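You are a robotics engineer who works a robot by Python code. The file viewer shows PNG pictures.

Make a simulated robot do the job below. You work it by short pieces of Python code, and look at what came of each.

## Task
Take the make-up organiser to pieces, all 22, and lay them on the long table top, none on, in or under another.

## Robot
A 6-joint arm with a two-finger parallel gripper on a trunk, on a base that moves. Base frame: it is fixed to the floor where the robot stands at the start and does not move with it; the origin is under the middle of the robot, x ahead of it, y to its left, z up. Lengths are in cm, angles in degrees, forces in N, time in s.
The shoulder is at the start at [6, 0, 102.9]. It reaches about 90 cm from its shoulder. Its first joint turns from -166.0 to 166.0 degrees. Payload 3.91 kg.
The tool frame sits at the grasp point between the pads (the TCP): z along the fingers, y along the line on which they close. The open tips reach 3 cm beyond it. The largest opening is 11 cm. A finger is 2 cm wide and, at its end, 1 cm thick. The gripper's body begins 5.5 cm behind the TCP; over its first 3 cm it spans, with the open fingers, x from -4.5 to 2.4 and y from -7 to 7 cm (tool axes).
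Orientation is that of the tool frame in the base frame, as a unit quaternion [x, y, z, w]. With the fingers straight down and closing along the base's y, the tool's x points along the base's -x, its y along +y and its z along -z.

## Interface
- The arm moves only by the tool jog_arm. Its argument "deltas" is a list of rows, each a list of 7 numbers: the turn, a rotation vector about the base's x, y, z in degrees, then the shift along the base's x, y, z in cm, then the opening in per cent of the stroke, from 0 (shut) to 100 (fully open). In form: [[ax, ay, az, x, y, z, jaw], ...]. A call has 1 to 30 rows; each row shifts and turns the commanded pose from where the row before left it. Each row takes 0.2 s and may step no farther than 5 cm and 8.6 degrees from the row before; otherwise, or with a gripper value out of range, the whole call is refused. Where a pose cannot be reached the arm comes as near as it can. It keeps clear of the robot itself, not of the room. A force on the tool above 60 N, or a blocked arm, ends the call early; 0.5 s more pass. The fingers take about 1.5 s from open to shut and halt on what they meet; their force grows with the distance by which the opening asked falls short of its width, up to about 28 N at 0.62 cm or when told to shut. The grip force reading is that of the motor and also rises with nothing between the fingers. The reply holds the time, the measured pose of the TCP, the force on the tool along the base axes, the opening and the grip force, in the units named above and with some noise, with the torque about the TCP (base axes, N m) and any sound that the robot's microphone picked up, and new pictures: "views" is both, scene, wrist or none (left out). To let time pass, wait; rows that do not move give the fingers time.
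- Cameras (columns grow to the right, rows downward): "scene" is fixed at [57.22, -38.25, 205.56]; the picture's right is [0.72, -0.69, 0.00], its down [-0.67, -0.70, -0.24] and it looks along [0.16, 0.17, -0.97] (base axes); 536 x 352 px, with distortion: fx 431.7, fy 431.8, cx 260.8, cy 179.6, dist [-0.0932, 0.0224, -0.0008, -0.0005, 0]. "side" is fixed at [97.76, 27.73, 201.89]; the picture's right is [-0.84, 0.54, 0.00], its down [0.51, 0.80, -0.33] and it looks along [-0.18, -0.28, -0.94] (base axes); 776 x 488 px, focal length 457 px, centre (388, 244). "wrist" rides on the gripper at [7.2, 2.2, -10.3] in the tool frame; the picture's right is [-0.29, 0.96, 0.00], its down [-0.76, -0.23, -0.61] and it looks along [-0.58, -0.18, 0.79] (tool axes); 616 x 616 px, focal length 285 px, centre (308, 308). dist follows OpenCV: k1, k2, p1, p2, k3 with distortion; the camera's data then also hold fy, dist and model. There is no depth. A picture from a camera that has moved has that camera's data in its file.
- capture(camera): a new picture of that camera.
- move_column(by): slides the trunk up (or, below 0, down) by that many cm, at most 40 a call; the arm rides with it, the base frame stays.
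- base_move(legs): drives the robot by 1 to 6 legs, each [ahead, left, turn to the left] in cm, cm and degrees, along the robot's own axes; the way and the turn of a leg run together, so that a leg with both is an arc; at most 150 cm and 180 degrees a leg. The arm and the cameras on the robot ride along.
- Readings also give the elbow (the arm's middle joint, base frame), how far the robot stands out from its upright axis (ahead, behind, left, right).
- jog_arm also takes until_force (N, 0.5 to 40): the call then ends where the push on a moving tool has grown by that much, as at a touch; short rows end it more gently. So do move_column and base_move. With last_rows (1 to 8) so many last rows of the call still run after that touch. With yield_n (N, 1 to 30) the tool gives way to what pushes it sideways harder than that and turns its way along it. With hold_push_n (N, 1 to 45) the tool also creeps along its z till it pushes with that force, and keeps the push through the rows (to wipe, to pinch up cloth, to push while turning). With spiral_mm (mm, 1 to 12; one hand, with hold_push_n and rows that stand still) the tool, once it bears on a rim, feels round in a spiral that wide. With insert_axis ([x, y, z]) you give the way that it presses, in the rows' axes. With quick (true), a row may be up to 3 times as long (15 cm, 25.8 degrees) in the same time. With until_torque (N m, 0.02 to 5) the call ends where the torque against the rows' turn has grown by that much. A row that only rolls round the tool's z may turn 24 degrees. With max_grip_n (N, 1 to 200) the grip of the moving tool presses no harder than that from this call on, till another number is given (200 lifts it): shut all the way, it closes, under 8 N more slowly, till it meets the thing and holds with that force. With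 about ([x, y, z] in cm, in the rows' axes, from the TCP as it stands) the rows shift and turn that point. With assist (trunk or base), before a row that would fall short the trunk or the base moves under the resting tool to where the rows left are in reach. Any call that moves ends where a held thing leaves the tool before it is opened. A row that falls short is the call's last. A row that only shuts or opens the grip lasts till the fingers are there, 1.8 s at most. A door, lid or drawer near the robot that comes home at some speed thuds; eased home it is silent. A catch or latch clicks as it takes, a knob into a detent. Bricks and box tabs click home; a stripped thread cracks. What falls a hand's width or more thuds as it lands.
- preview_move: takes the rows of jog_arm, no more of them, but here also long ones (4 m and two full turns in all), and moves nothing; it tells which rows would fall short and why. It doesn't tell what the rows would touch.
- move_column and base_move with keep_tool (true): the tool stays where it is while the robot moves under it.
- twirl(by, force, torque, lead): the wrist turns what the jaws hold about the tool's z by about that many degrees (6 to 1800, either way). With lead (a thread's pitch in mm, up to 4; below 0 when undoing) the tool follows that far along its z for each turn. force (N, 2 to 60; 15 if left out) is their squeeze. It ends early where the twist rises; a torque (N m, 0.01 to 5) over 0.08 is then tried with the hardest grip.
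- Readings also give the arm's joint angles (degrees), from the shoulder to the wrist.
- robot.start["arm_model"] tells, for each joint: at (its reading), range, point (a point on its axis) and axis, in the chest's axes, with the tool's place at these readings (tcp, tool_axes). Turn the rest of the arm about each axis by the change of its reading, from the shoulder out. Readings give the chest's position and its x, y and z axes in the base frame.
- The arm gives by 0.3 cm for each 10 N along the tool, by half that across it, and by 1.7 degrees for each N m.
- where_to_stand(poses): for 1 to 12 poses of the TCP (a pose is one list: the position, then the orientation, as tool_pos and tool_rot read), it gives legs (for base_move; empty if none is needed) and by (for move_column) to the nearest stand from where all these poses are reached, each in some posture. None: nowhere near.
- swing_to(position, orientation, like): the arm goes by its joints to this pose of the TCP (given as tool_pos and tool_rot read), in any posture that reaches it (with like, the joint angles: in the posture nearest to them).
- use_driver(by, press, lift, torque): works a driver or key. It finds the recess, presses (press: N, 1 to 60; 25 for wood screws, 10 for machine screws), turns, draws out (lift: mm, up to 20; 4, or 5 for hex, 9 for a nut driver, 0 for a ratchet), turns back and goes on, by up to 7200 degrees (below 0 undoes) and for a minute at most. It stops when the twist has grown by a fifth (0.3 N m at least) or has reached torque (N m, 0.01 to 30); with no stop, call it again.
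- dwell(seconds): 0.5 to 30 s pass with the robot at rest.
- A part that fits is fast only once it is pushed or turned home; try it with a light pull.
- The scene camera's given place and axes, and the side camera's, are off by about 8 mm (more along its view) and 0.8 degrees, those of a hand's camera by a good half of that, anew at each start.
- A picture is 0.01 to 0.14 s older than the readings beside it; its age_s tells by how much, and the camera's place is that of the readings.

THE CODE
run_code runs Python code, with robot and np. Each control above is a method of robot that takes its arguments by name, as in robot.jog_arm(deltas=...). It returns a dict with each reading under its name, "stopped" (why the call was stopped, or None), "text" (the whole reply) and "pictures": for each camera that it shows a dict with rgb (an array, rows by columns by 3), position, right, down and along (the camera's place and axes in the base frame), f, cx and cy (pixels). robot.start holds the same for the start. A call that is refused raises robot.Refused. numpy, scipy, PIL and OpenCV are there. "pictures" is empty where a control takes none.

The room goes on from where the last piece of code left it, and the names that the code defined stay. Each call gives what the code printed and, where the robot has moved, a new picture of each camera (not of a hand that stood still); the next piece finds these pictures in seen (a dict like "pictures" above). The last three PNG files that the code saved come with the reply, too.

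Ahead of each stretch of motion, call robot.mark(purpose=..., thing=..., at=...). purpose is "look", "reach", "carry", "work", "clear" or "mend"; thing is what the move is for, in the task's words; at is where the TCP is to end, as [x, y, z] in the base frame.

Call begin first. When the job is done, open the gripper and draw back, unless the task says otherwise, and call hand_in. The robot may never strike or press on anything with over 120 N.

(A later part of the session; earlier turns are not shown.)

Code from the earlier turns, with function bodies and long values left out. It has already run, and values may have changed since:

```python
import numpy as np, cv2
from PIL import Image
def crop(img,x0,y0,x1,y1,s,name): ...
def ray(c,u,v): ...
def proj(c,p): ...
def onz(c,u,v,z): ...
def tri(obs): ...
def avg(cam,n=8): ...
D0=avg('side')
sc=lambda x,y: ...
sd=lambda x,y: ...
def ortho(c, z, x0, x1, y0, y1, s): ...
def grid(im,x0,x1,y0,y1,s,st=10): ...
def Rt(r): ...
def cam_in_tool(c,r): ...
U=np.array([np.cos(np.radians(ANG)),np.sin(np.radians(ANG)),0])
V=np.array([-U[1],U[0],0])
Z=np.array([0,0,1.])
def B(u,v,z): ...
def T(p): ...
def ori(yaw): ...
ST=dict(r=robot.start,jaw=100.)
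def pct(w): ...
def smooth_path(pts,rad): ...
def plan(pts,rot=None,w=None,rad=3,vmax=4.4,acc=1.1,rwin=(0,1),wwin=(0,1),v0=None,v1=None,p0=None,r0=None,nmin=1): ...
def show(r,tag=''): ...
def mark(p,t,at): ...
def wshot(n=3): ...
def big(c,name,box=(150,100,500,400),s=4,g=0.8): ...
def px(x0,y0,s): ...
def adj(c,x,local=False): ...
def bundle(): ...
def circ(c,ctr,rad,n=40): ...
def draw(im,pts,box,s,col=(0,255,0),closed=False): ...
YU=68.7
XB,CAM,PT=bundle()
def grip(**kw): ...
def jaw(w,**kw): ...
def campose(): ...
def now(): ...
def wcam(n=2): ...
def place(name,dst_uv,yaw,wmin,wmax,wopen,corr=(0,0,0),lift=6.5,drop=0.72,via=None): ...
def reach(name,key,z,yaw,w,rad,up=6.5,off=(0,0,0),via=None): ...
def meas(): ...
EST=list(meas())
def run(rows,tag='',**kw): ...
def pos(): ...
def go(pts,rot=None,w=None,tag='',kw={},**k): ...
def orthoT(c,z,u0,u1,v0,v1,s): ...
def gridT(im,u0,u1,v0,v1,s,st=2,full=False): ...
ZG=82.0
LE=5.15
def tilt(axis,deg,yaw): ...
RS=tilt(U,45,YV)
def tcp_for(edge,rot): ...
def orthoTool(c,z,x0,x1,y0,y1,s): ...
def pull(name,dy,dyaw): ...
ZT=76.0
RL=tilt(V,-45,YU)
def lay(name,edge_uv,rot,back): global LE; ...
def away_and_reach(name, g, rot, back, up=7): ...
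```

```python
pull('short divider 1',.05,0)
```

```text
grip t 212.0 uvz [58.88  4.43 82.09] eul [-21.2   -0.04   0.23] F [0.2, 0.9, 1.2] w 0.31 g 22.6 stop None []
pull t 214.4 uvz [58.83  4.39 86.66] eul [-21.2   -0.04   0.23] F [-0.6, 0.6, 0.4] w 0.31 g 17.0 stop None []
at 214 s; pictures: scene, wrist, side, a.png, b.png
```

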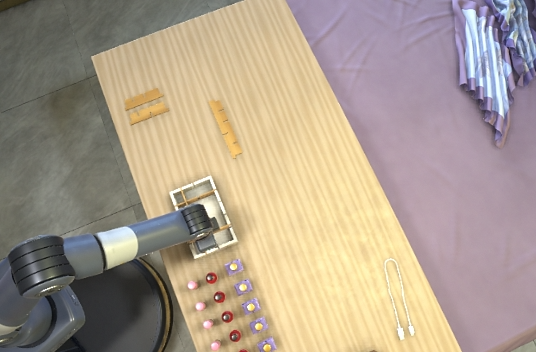

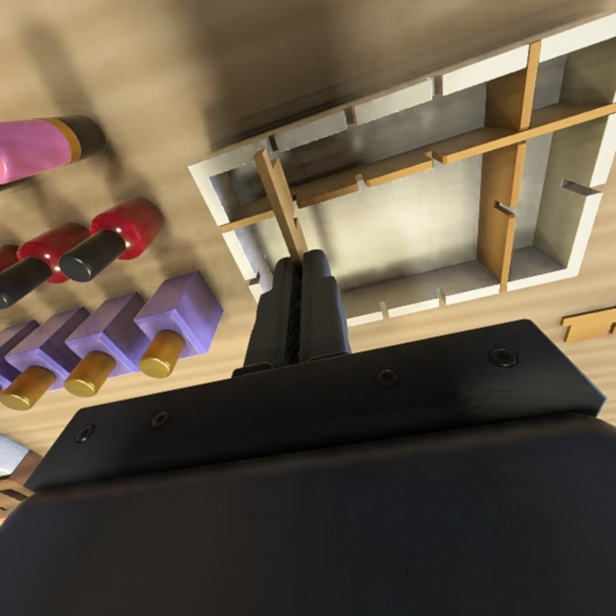

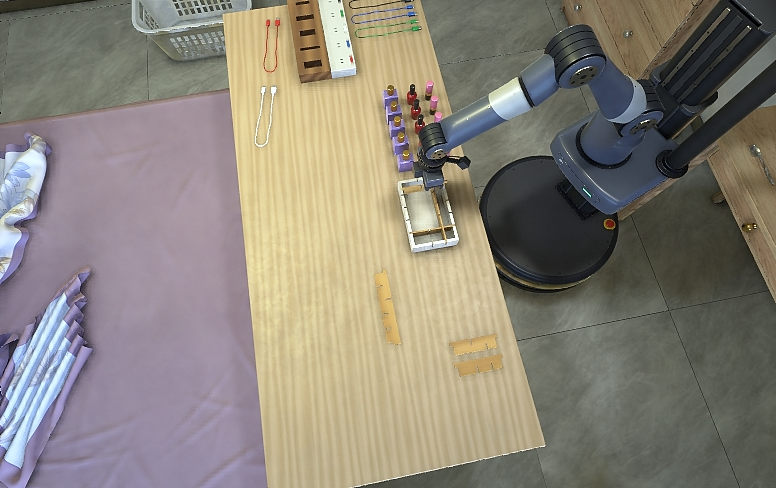

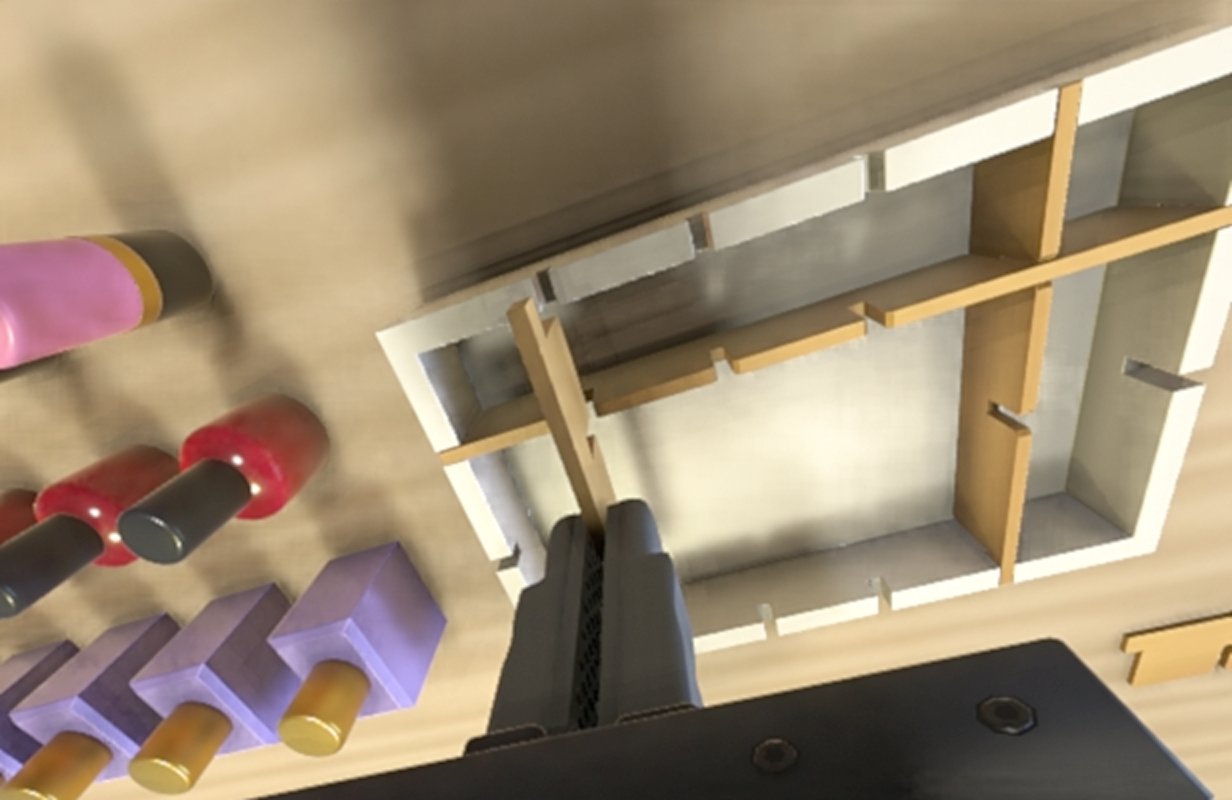

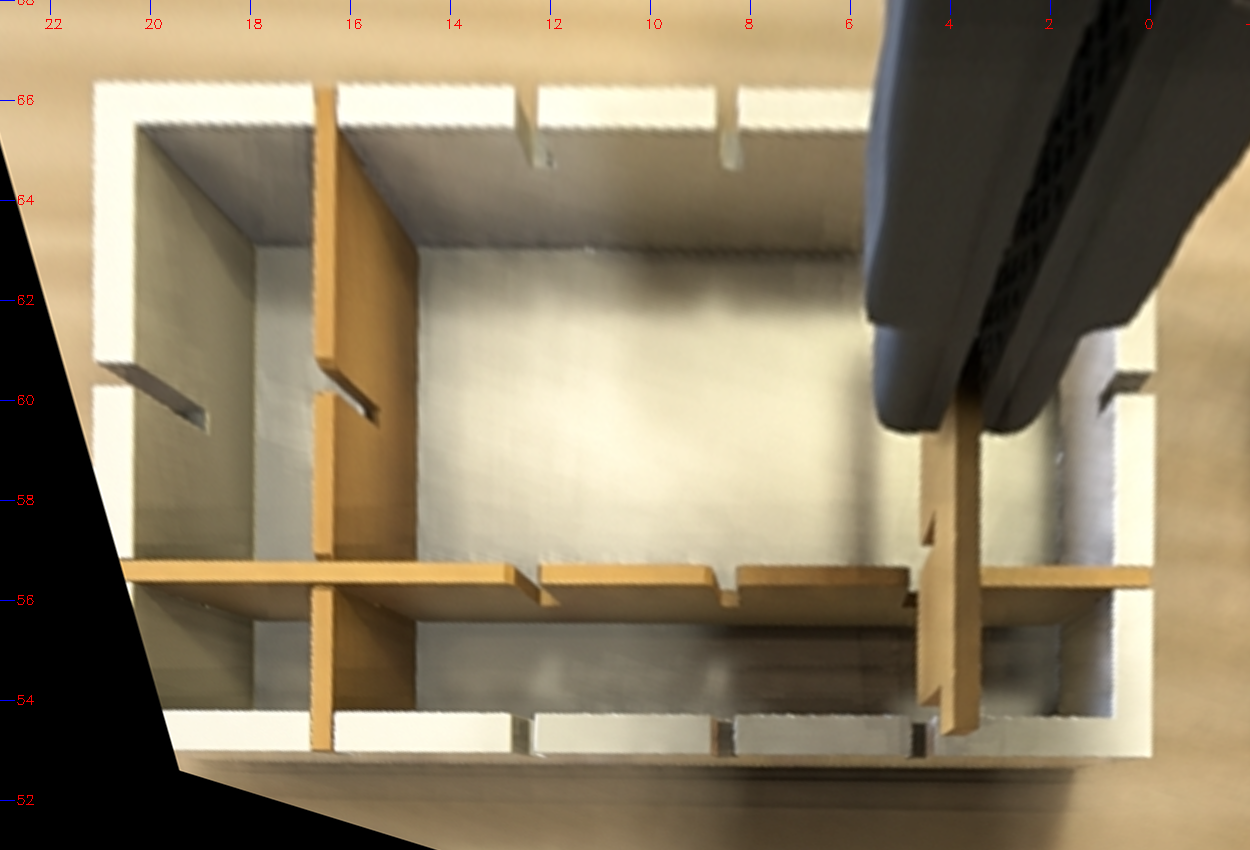

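```python
def away_and_reach(name,g,rot,back,up=7,w=2.2,view=(-3,8,-4,4,100)):
    p=pos(); j0=ST['jaw']; j1=pct(w)
    st=[.35,.7,1.0,1.3]; dirn=(back*3.35+Z*.95)/3.35
    rows=[[0,0,0,*(dirn*s),j0+(j1-j0)*(i+1)/4] for i,s in enumerate(st)]
    p1=p+dirn*sum(st); ST['jaw']=j1
    mark('reach',name,g)
    rows+=plan([p1+back*2+Z*(g[2]+up-p1[2]),g+Z*up,g],rot,rad=[(5,5),(5,3)],rwin=(.1,.86),p0=p1,r0=EST[1],v0=2.0,v1=.7)
    pv=robot.preview_move(deltas=[[float(x) for x in q] for q in rows[:30]]); print(pv['text'],len(rows))
    r=run(rows,'reach'); print('    err',T(meas()[0]-g))
    c=wcam(); Image.fromarray(orthoTool(c,pos()[2]-80.4,*view)).save('a.png'); return c
if lay('short divider 1',(54.5,45.8),RS,-V):
    c=away_and_reach('near long divider',B(56.57,10.5,ZG),ori(68.75),-V,up=7.5,w=1.8,view=(-3,10,-4,4,90))
```

```text
carry t 217.7 uvz [54.61 42.24 80.45] eul [-15.74 -14.43  42.98] F [1.5, 0.1, -0.2] w 0.31 g 17.1 stop None []
touch t 218.9 uvz [54.67 42.34 79.93] eul [-15.66 -14.64  42.96] F [0.7, -0.8, 0.3] w 0.31 g 17.9 stop stopped in row 4: the force on the tool changed by as much as was asked; the commanded pose now lies on the row's line, as far along as the tool got []
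jaw t 219.5 uvz [54.57 42.25 79.93] eul [-15.71 -14.51  42.82] F [-0.2, 0.2, -0.5] w 1.2 g 0.0 stop None []
every row is in reach 24
reach t 224.8 uvz [56.75 10.57 82.06] eul [68.9  -0.16 -0.03] F [0.2, -0.1, -0.2] w 1.77 g 0.1 stop None []
    err [0.25 0.07 0.07]
at 225 s; pictures: scene, wrist, side, a.png
```

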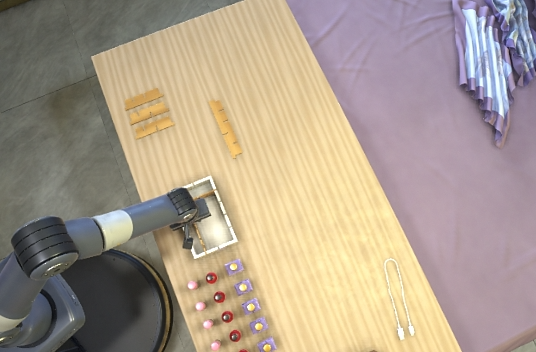

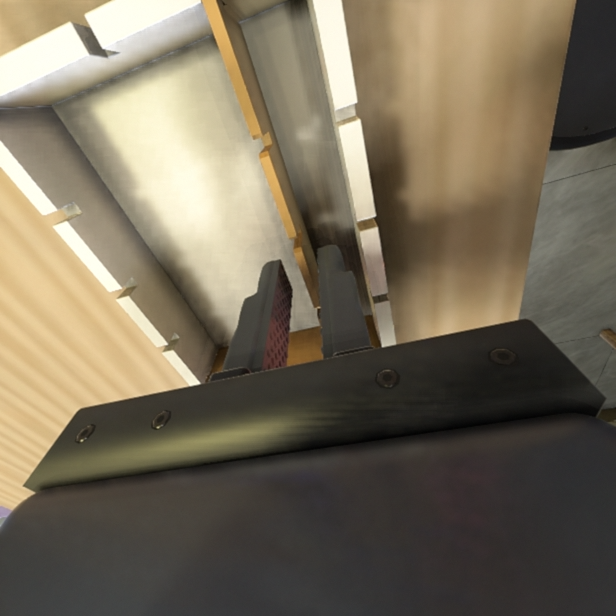

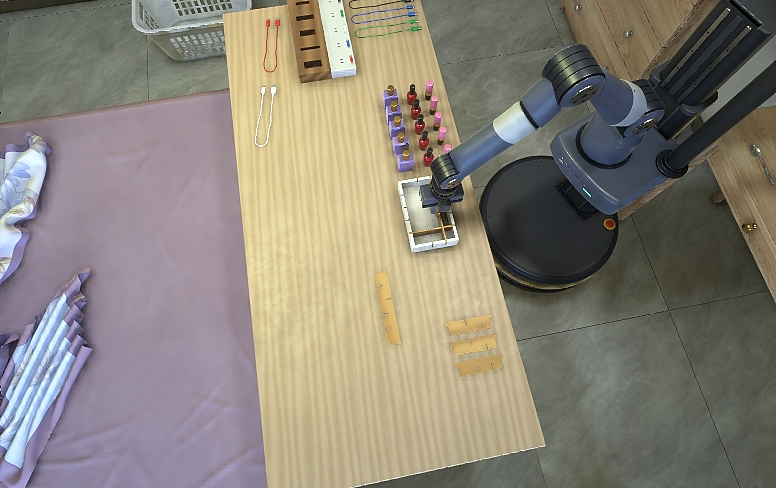

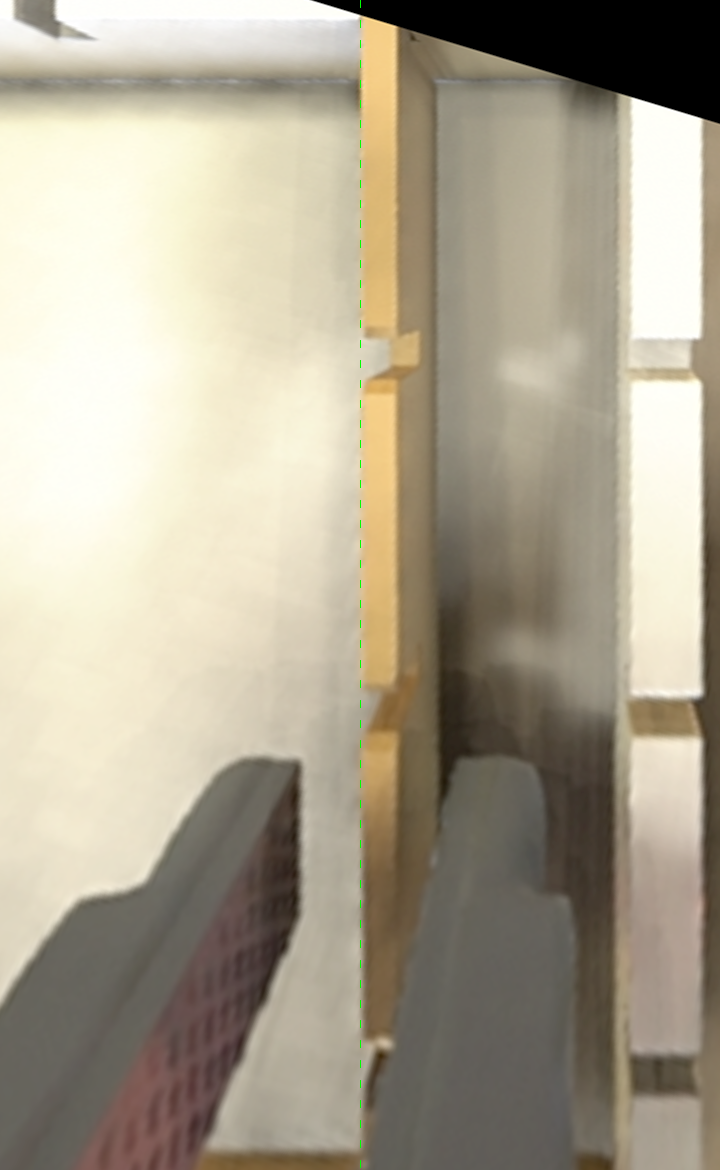

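```python
pull('near long divider',.23,0)
```

```text
grip t 225.6 uvz [56.54 10.5  82.17] eul [68.9  -0.06 -0.09] F [0.6, -0.8, 0.0] w 0.32 g 22.5 stop None []
pull t 227.9 uvz [56.38 10.55 86.77] eul [68.9  -0.06 -0.09] F [0.6, 0.1, -0.2] w 0.33 g 17.0 stop None []
at 228 s; pictures: scene, wrist, side, a.png, b.png
```

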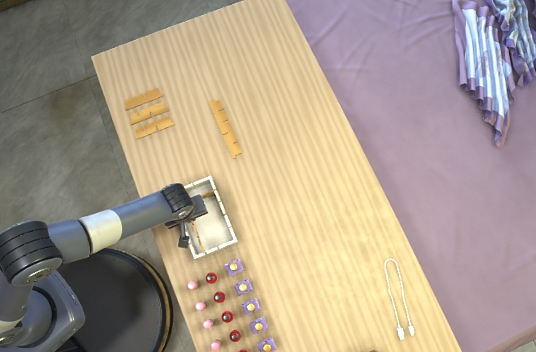

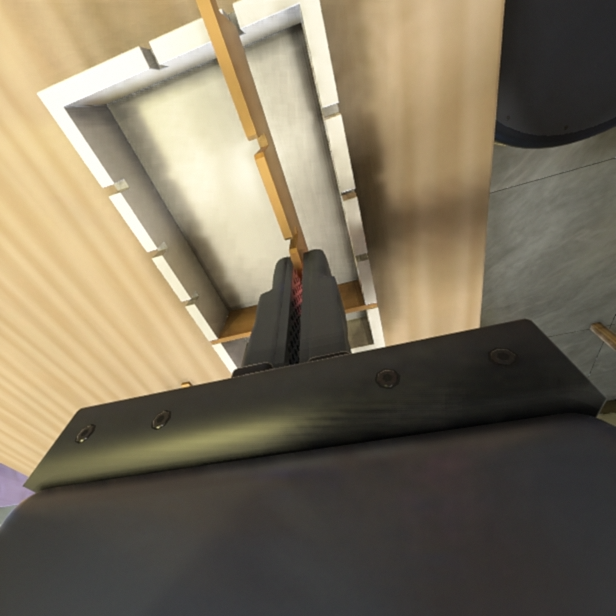

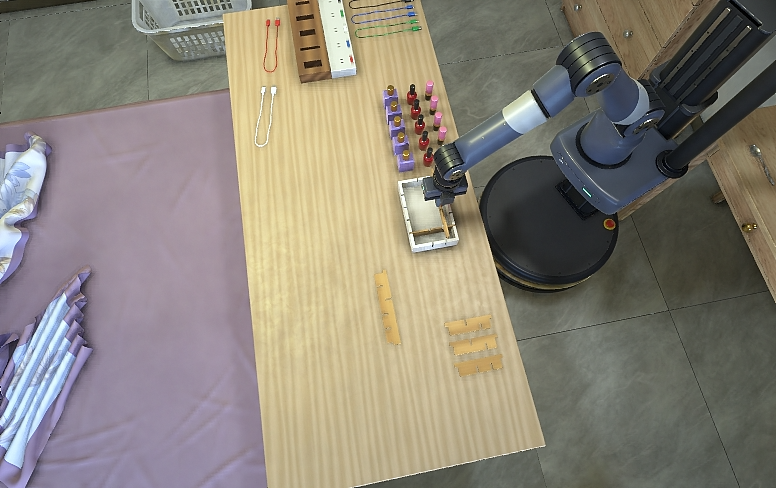

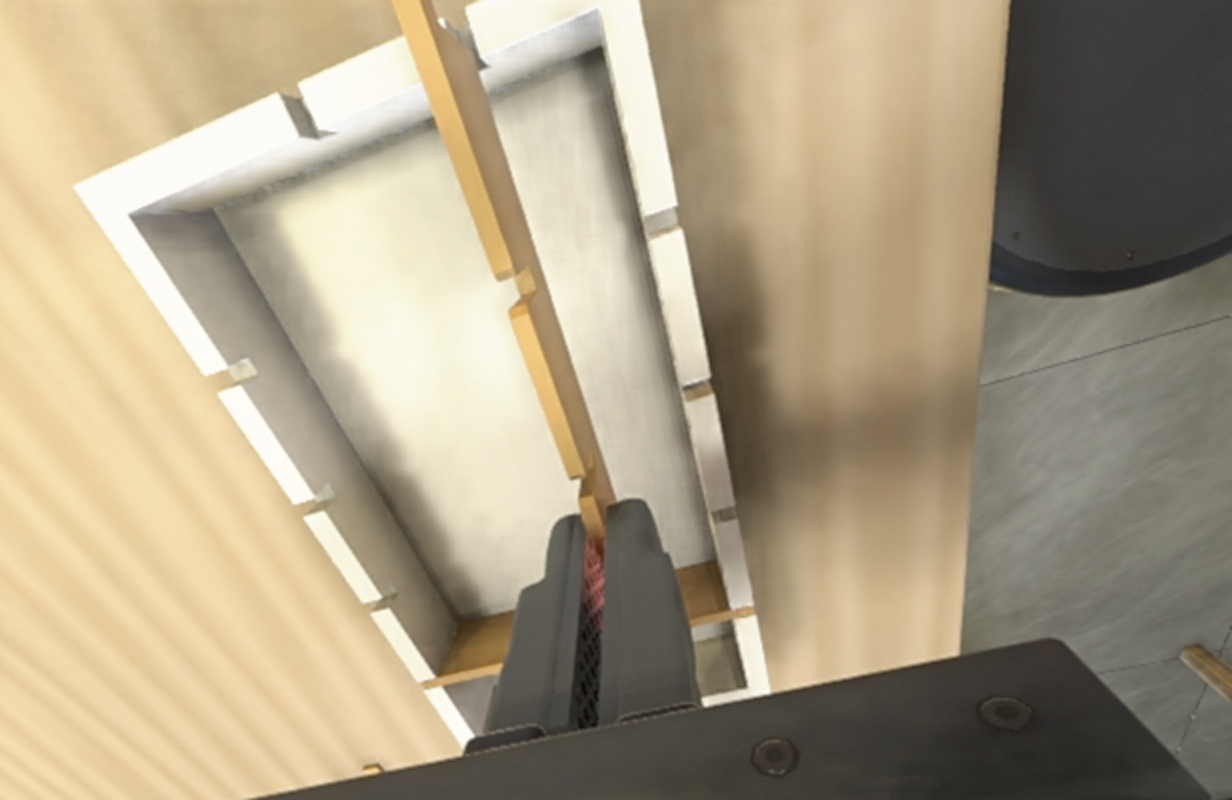

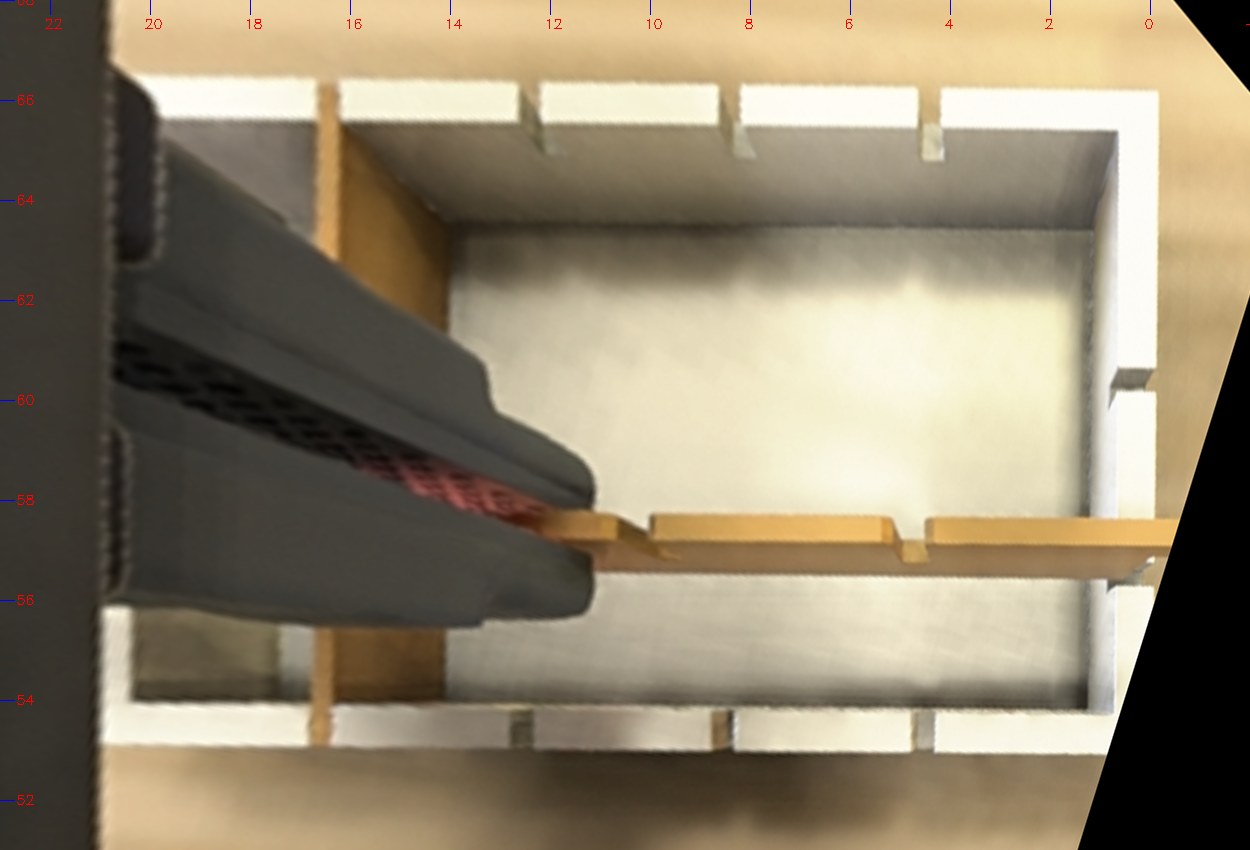

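```python
if lay('near long divider',(72,35),RL,-U):
    c=away_and_reach('short divider 4',B(58.75,16.48,ZG),ori(-21.3),-U,up=7)
```

```text
carry t 230.8 uvz [68.43 35.09 80.28] eul [ 61.27 -41.44 -19.35] F [-0.3, 0.3, -0.9] w 0.33 g 16.6 stop None []
touch t 232.2 uvz [68.4  35.14 79.88] eul [ 61.2  -41.3  -19.61] F [-0.1, 0.3, 0.8] w 0.33 g 16.9 stop stopped in row 4: the force on the tool changed by as much as was asked; the commanded pose now lies on the row's line, as far along as the tool got []
jaw t 232.8 uvz [68.28 34.99 79.88] eul [ 61.2  -41.3  -19.61] F [0.2, 0.5, -0.1] w 1.21 g 0.0 stop None []
every row is in reach 24
reach t 237.8 uvz [58.79 16.67 81.93] eul [-21.43   0.13  -0.09] F [0.2, 1.0, -0.7] w 2.21 g 0.2 stop None []
    err [ 0.05  0.15 -0.09]
at 238 s; pictures: scene, wrist, side, a.png
```

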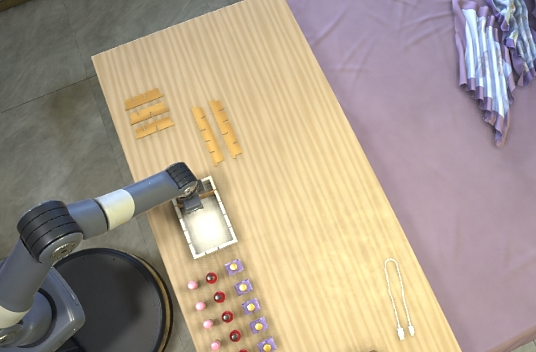

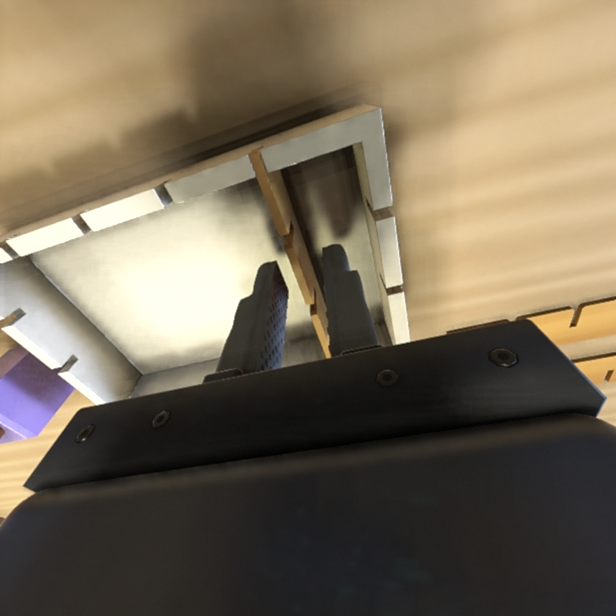

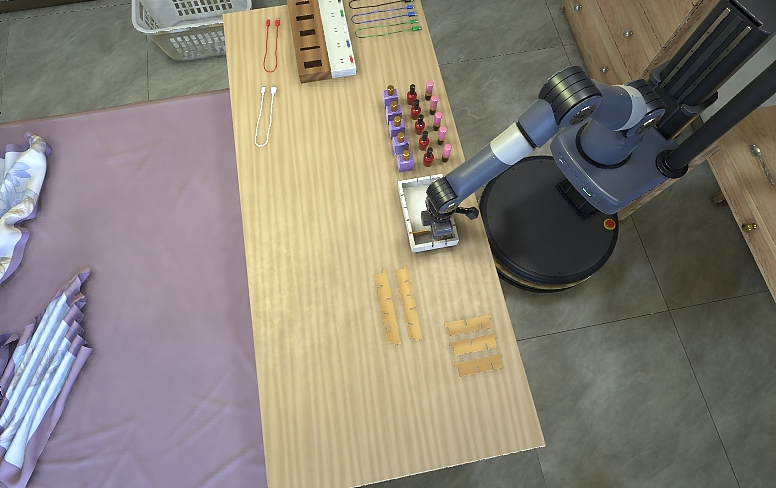

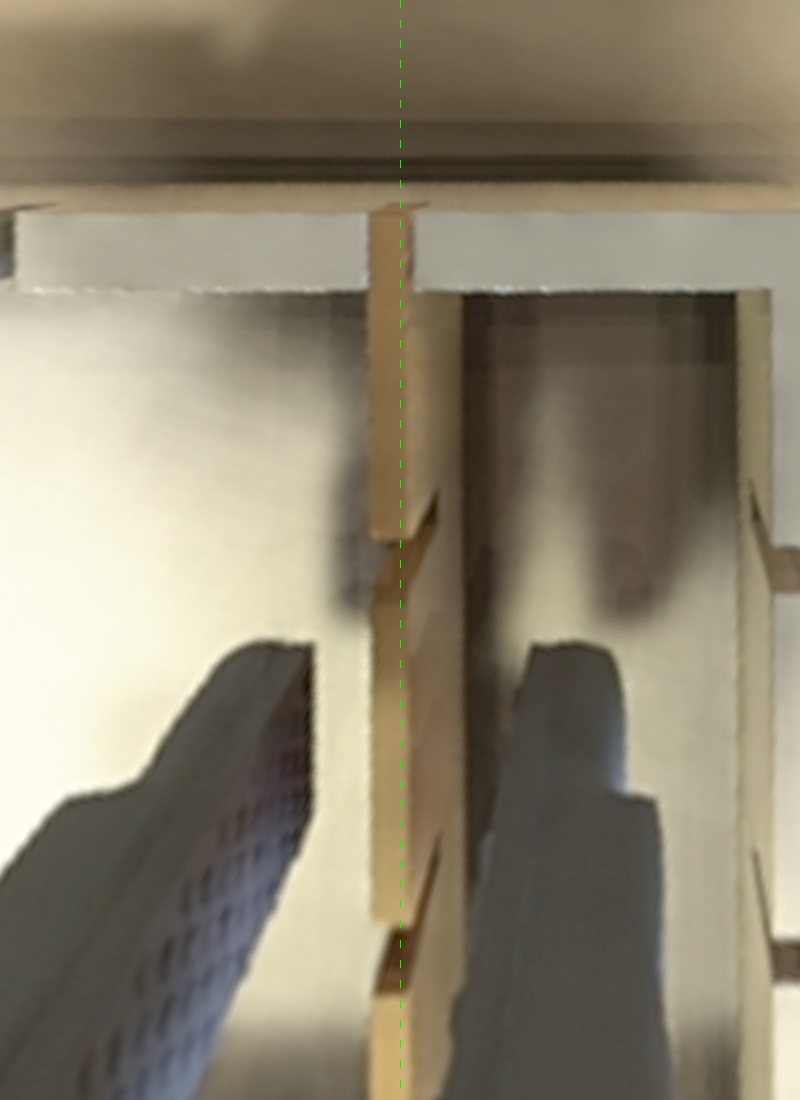

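```python
pull('short divider 4',-.08,.2)
```

```text
grip t 238.9 uvz [58.89 16.27 81.99] eul [-20.98   0.07   0.25] F [1.0, 0.1, 0.4] w 0.29 g 27.7 stop None []
pull t 241.4 uvz [58.78 16.34 86.58] eul [-20.98   0.07   0.25] F [0.2, -0.9, 0.9] w 0.3 g 17.1 stop None []
at 241 s; pictures: scene, wrist, side, a.png, b.png
```

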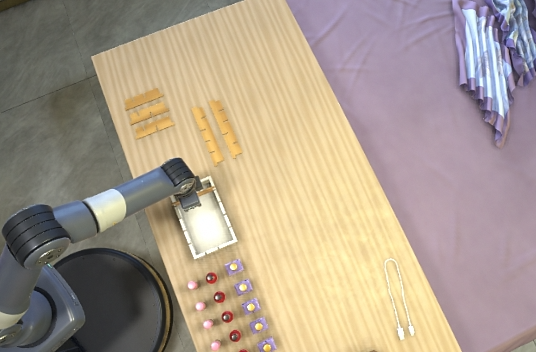

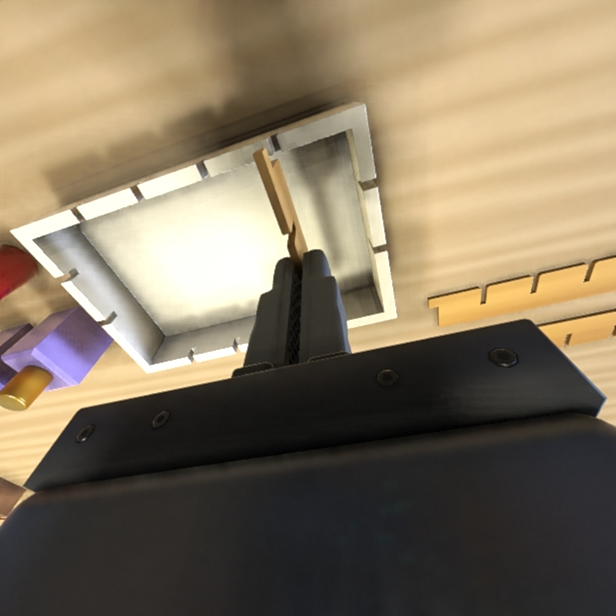

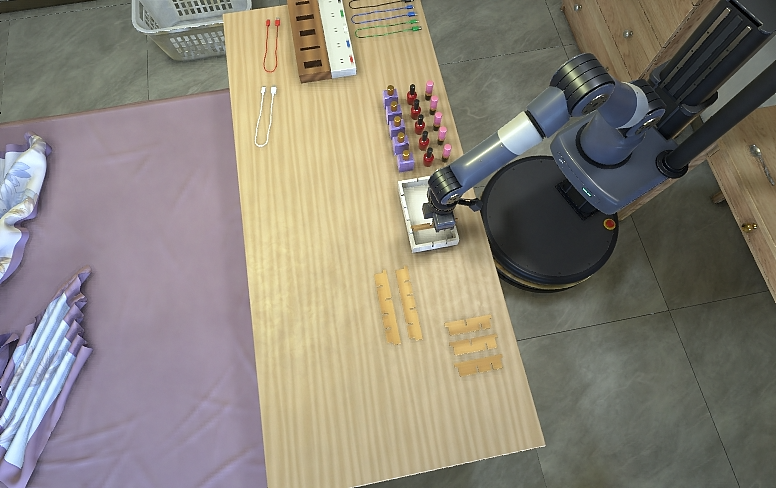

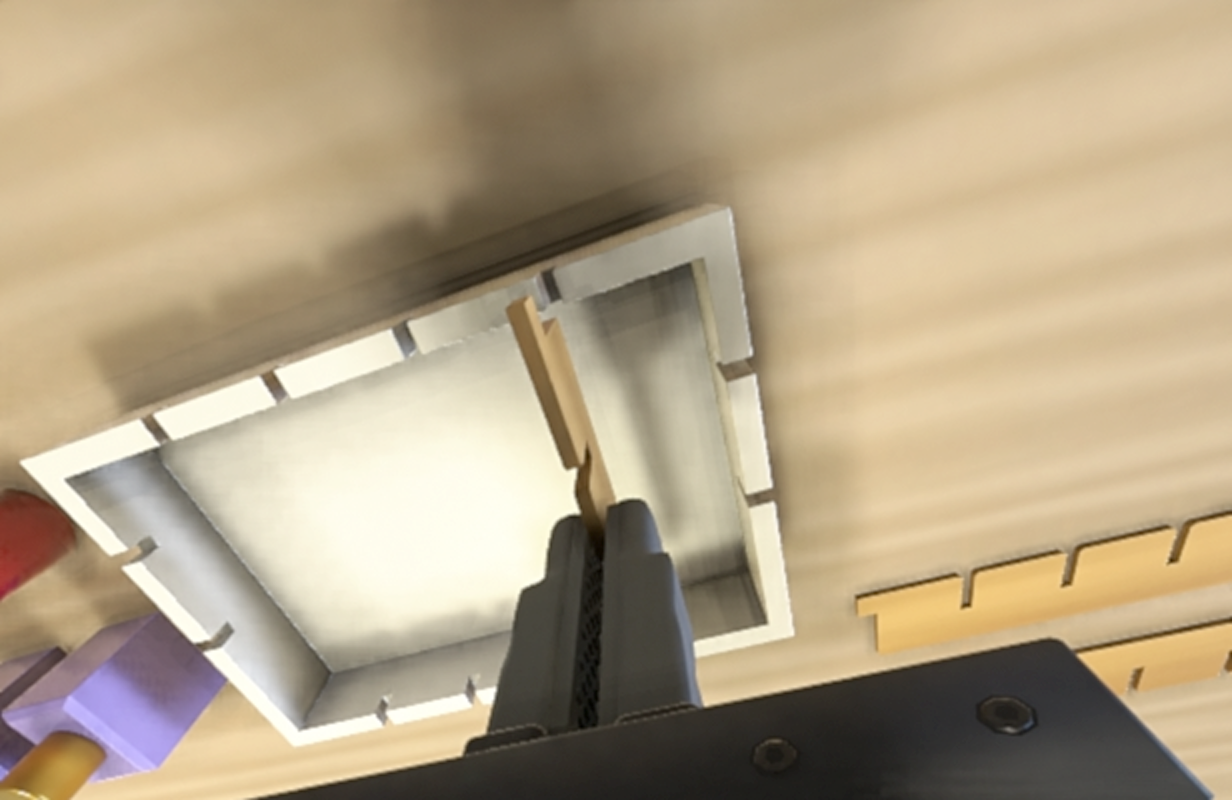

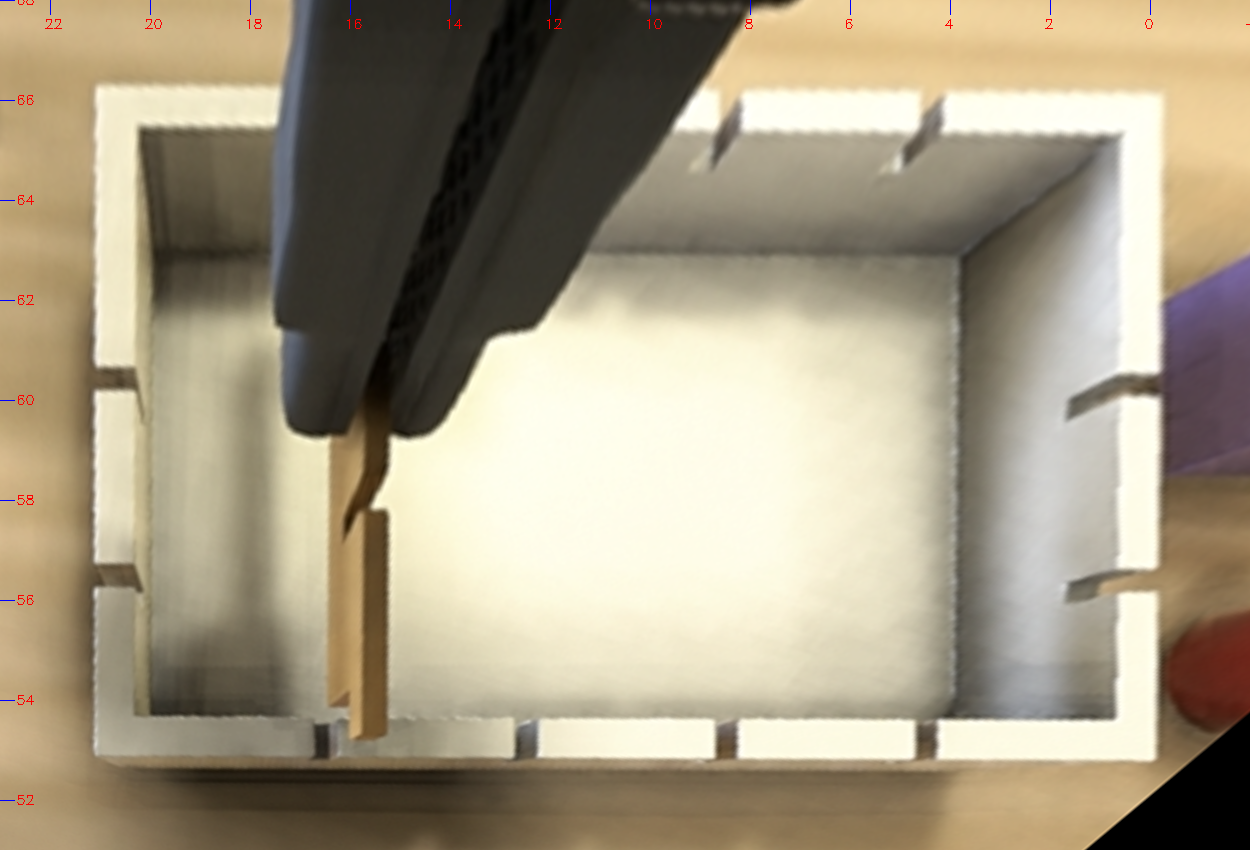

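```python
if lay('short divider 4',(54.5,40.2),RS,-V):
    p=pos(); j0=ST['jaw']; j1=pct(2.0); back=-V
    st=[.35,.7,1.0,1.3]; dirn=(back*3.35+Z*.95)/3.35
    rows=[[0,0,0,*(dirn*s),j0+(j1-j0)*(i+1)/4] for i,s in enumerate(st)]
    p1=p+dirn*sum(st); ST['jaw']=j1
    end=B(42,24,100)
    mark('clear','short divider 4',end)
    rows+=plan([p1+back*1+Z*8,end],ori(0),11,rad=[(5,5)],rwin=(.2,1),wwin=(.25,1),p0=p1,r0=EST[1],v0=2.0)
    pv=robot.preview_move(deltas=[[float(x) for x in q] for q in rows]); print(pv['text'],len(rows))
    r=run(rows,'clear')
d=avg('side',4); s=avg('scene',4)
crop(d['rgb'],350,60,530,400,4,'a.png')
dd=adj(d,XB[12:18]); dd['rgb']=d['rgb']
e2=(40,85,-45,65,12)
Image.fromarray(gridT(orthoT(dd,76.2,*e2),*e2,st=10)).save('b.png')
df=np.abs(d['rgb'].astype(int)-D0['rgb'].astype(int)).max(2)
Image.fromarray(np.clip(df*3,0,255).astype(np.uint8)).save('c.png')
```

```text
carry t 244.0 uvz [54.51 36.65 80.21] eul [-15.51 -14.71  42.97] F [-0.6, -0.4, -1.2] w 0.3 g 17.4 stop None []
touch t 245.4 uvz [54.53 36.5  79.73] eul [-15.51 -14.71  42.97] F [0.3, -0.4, -0.2] w 0.3 g 17.7 stop stopped in row 4: the force on the tool changed by as much as was asked; the commanded pose now lies on the row's line, as far along as the tool got []
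jaw t 245.9 uvz [54.42 36.56 79.78] eul [-15.64 -14.74  42.85] F [-0.6, 0.1, 0.1] w 1.21 g 0.1 stop None []
every row is in reach 15
clear t 249.5 uvz [ 41.93  23.95 100.11] eul [ 0.   -0.23  0.11] F [0.2, 0.0, 0.5] w 10.76 g 0.0 stop None []
at 249 s; pictures: scene, wrist, side, a.png, b.png, c.png
```

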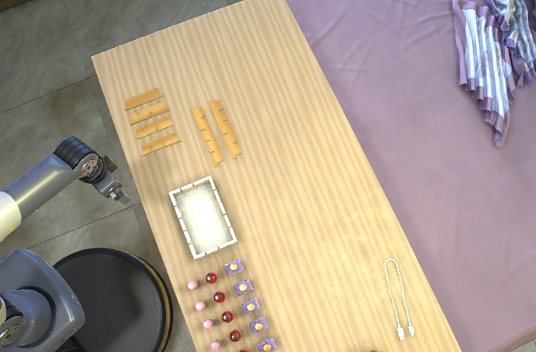

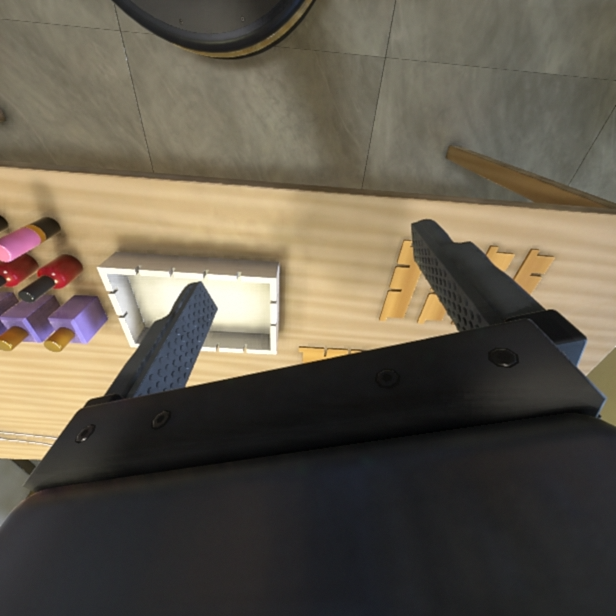

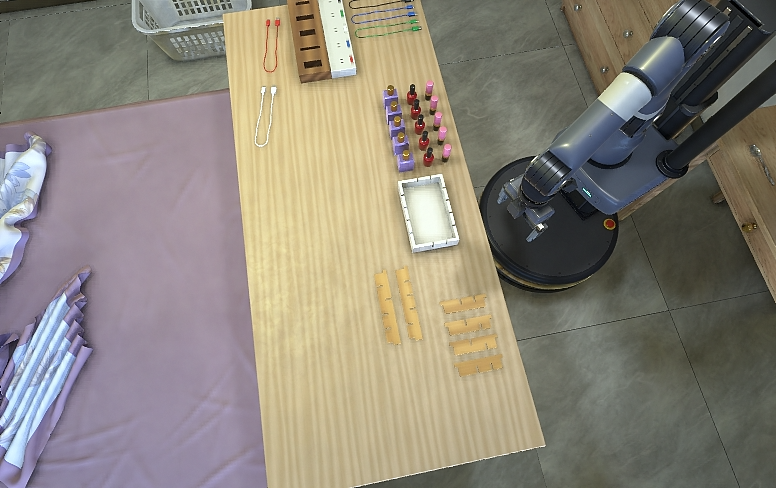

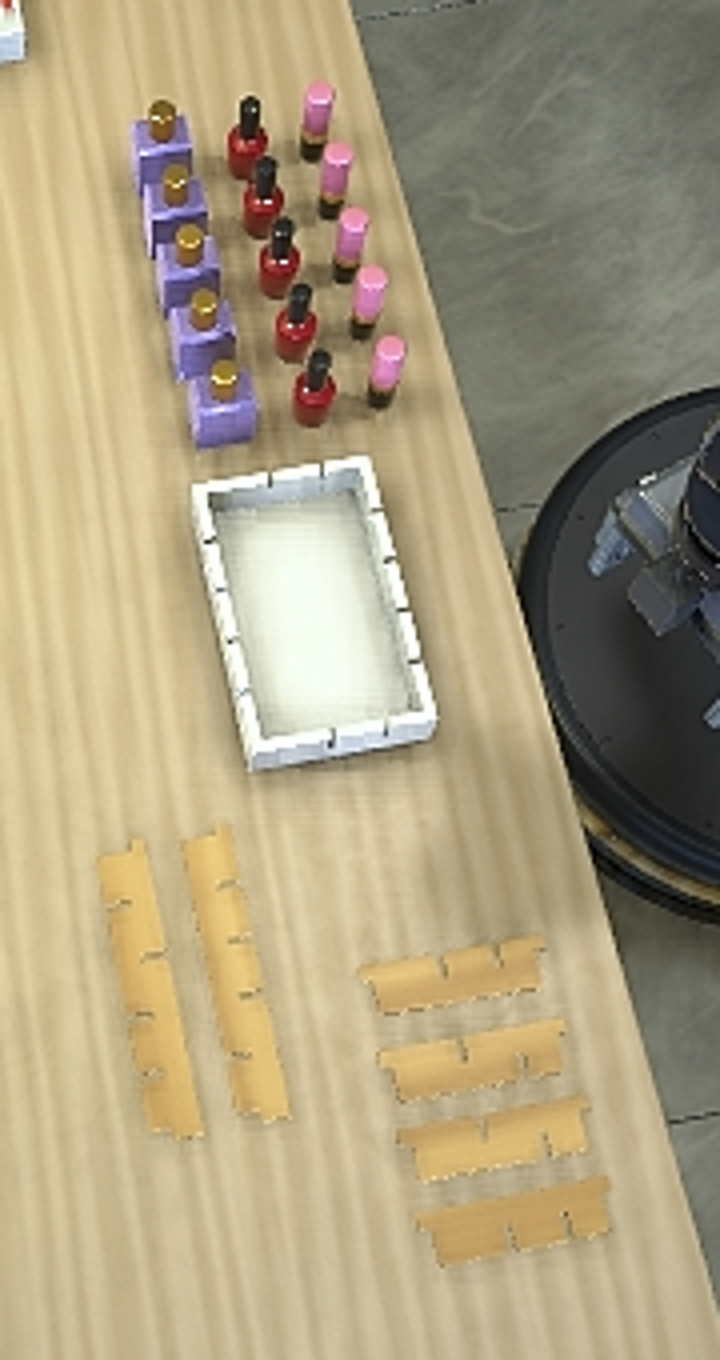

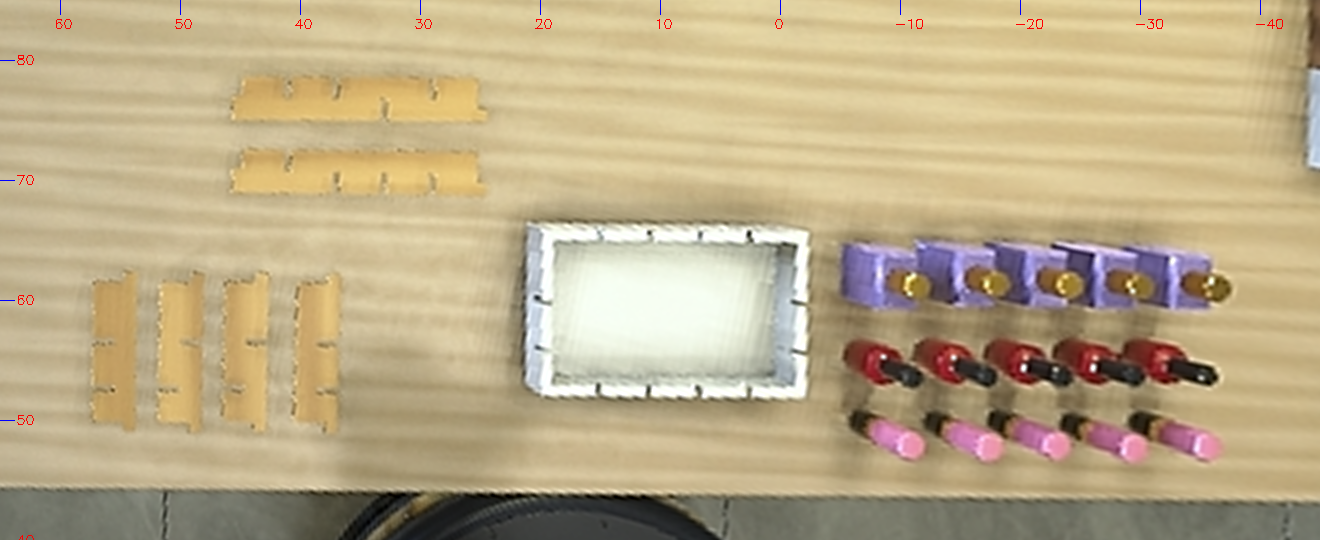

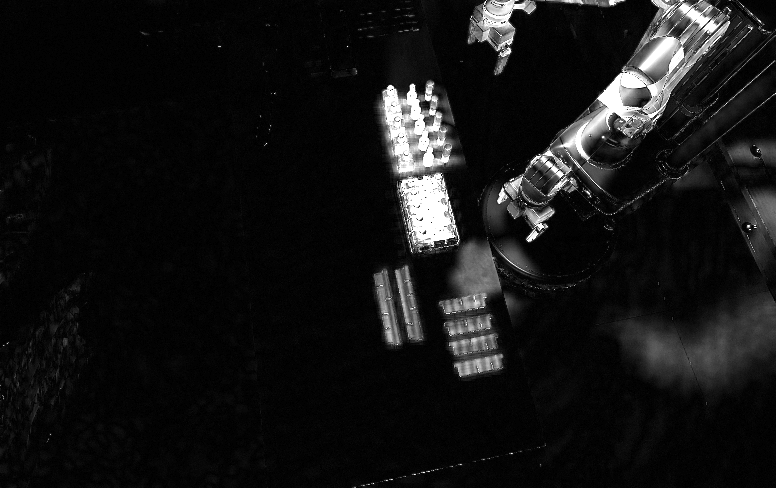

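Request:
hand_in()

```text
Handed in.
```

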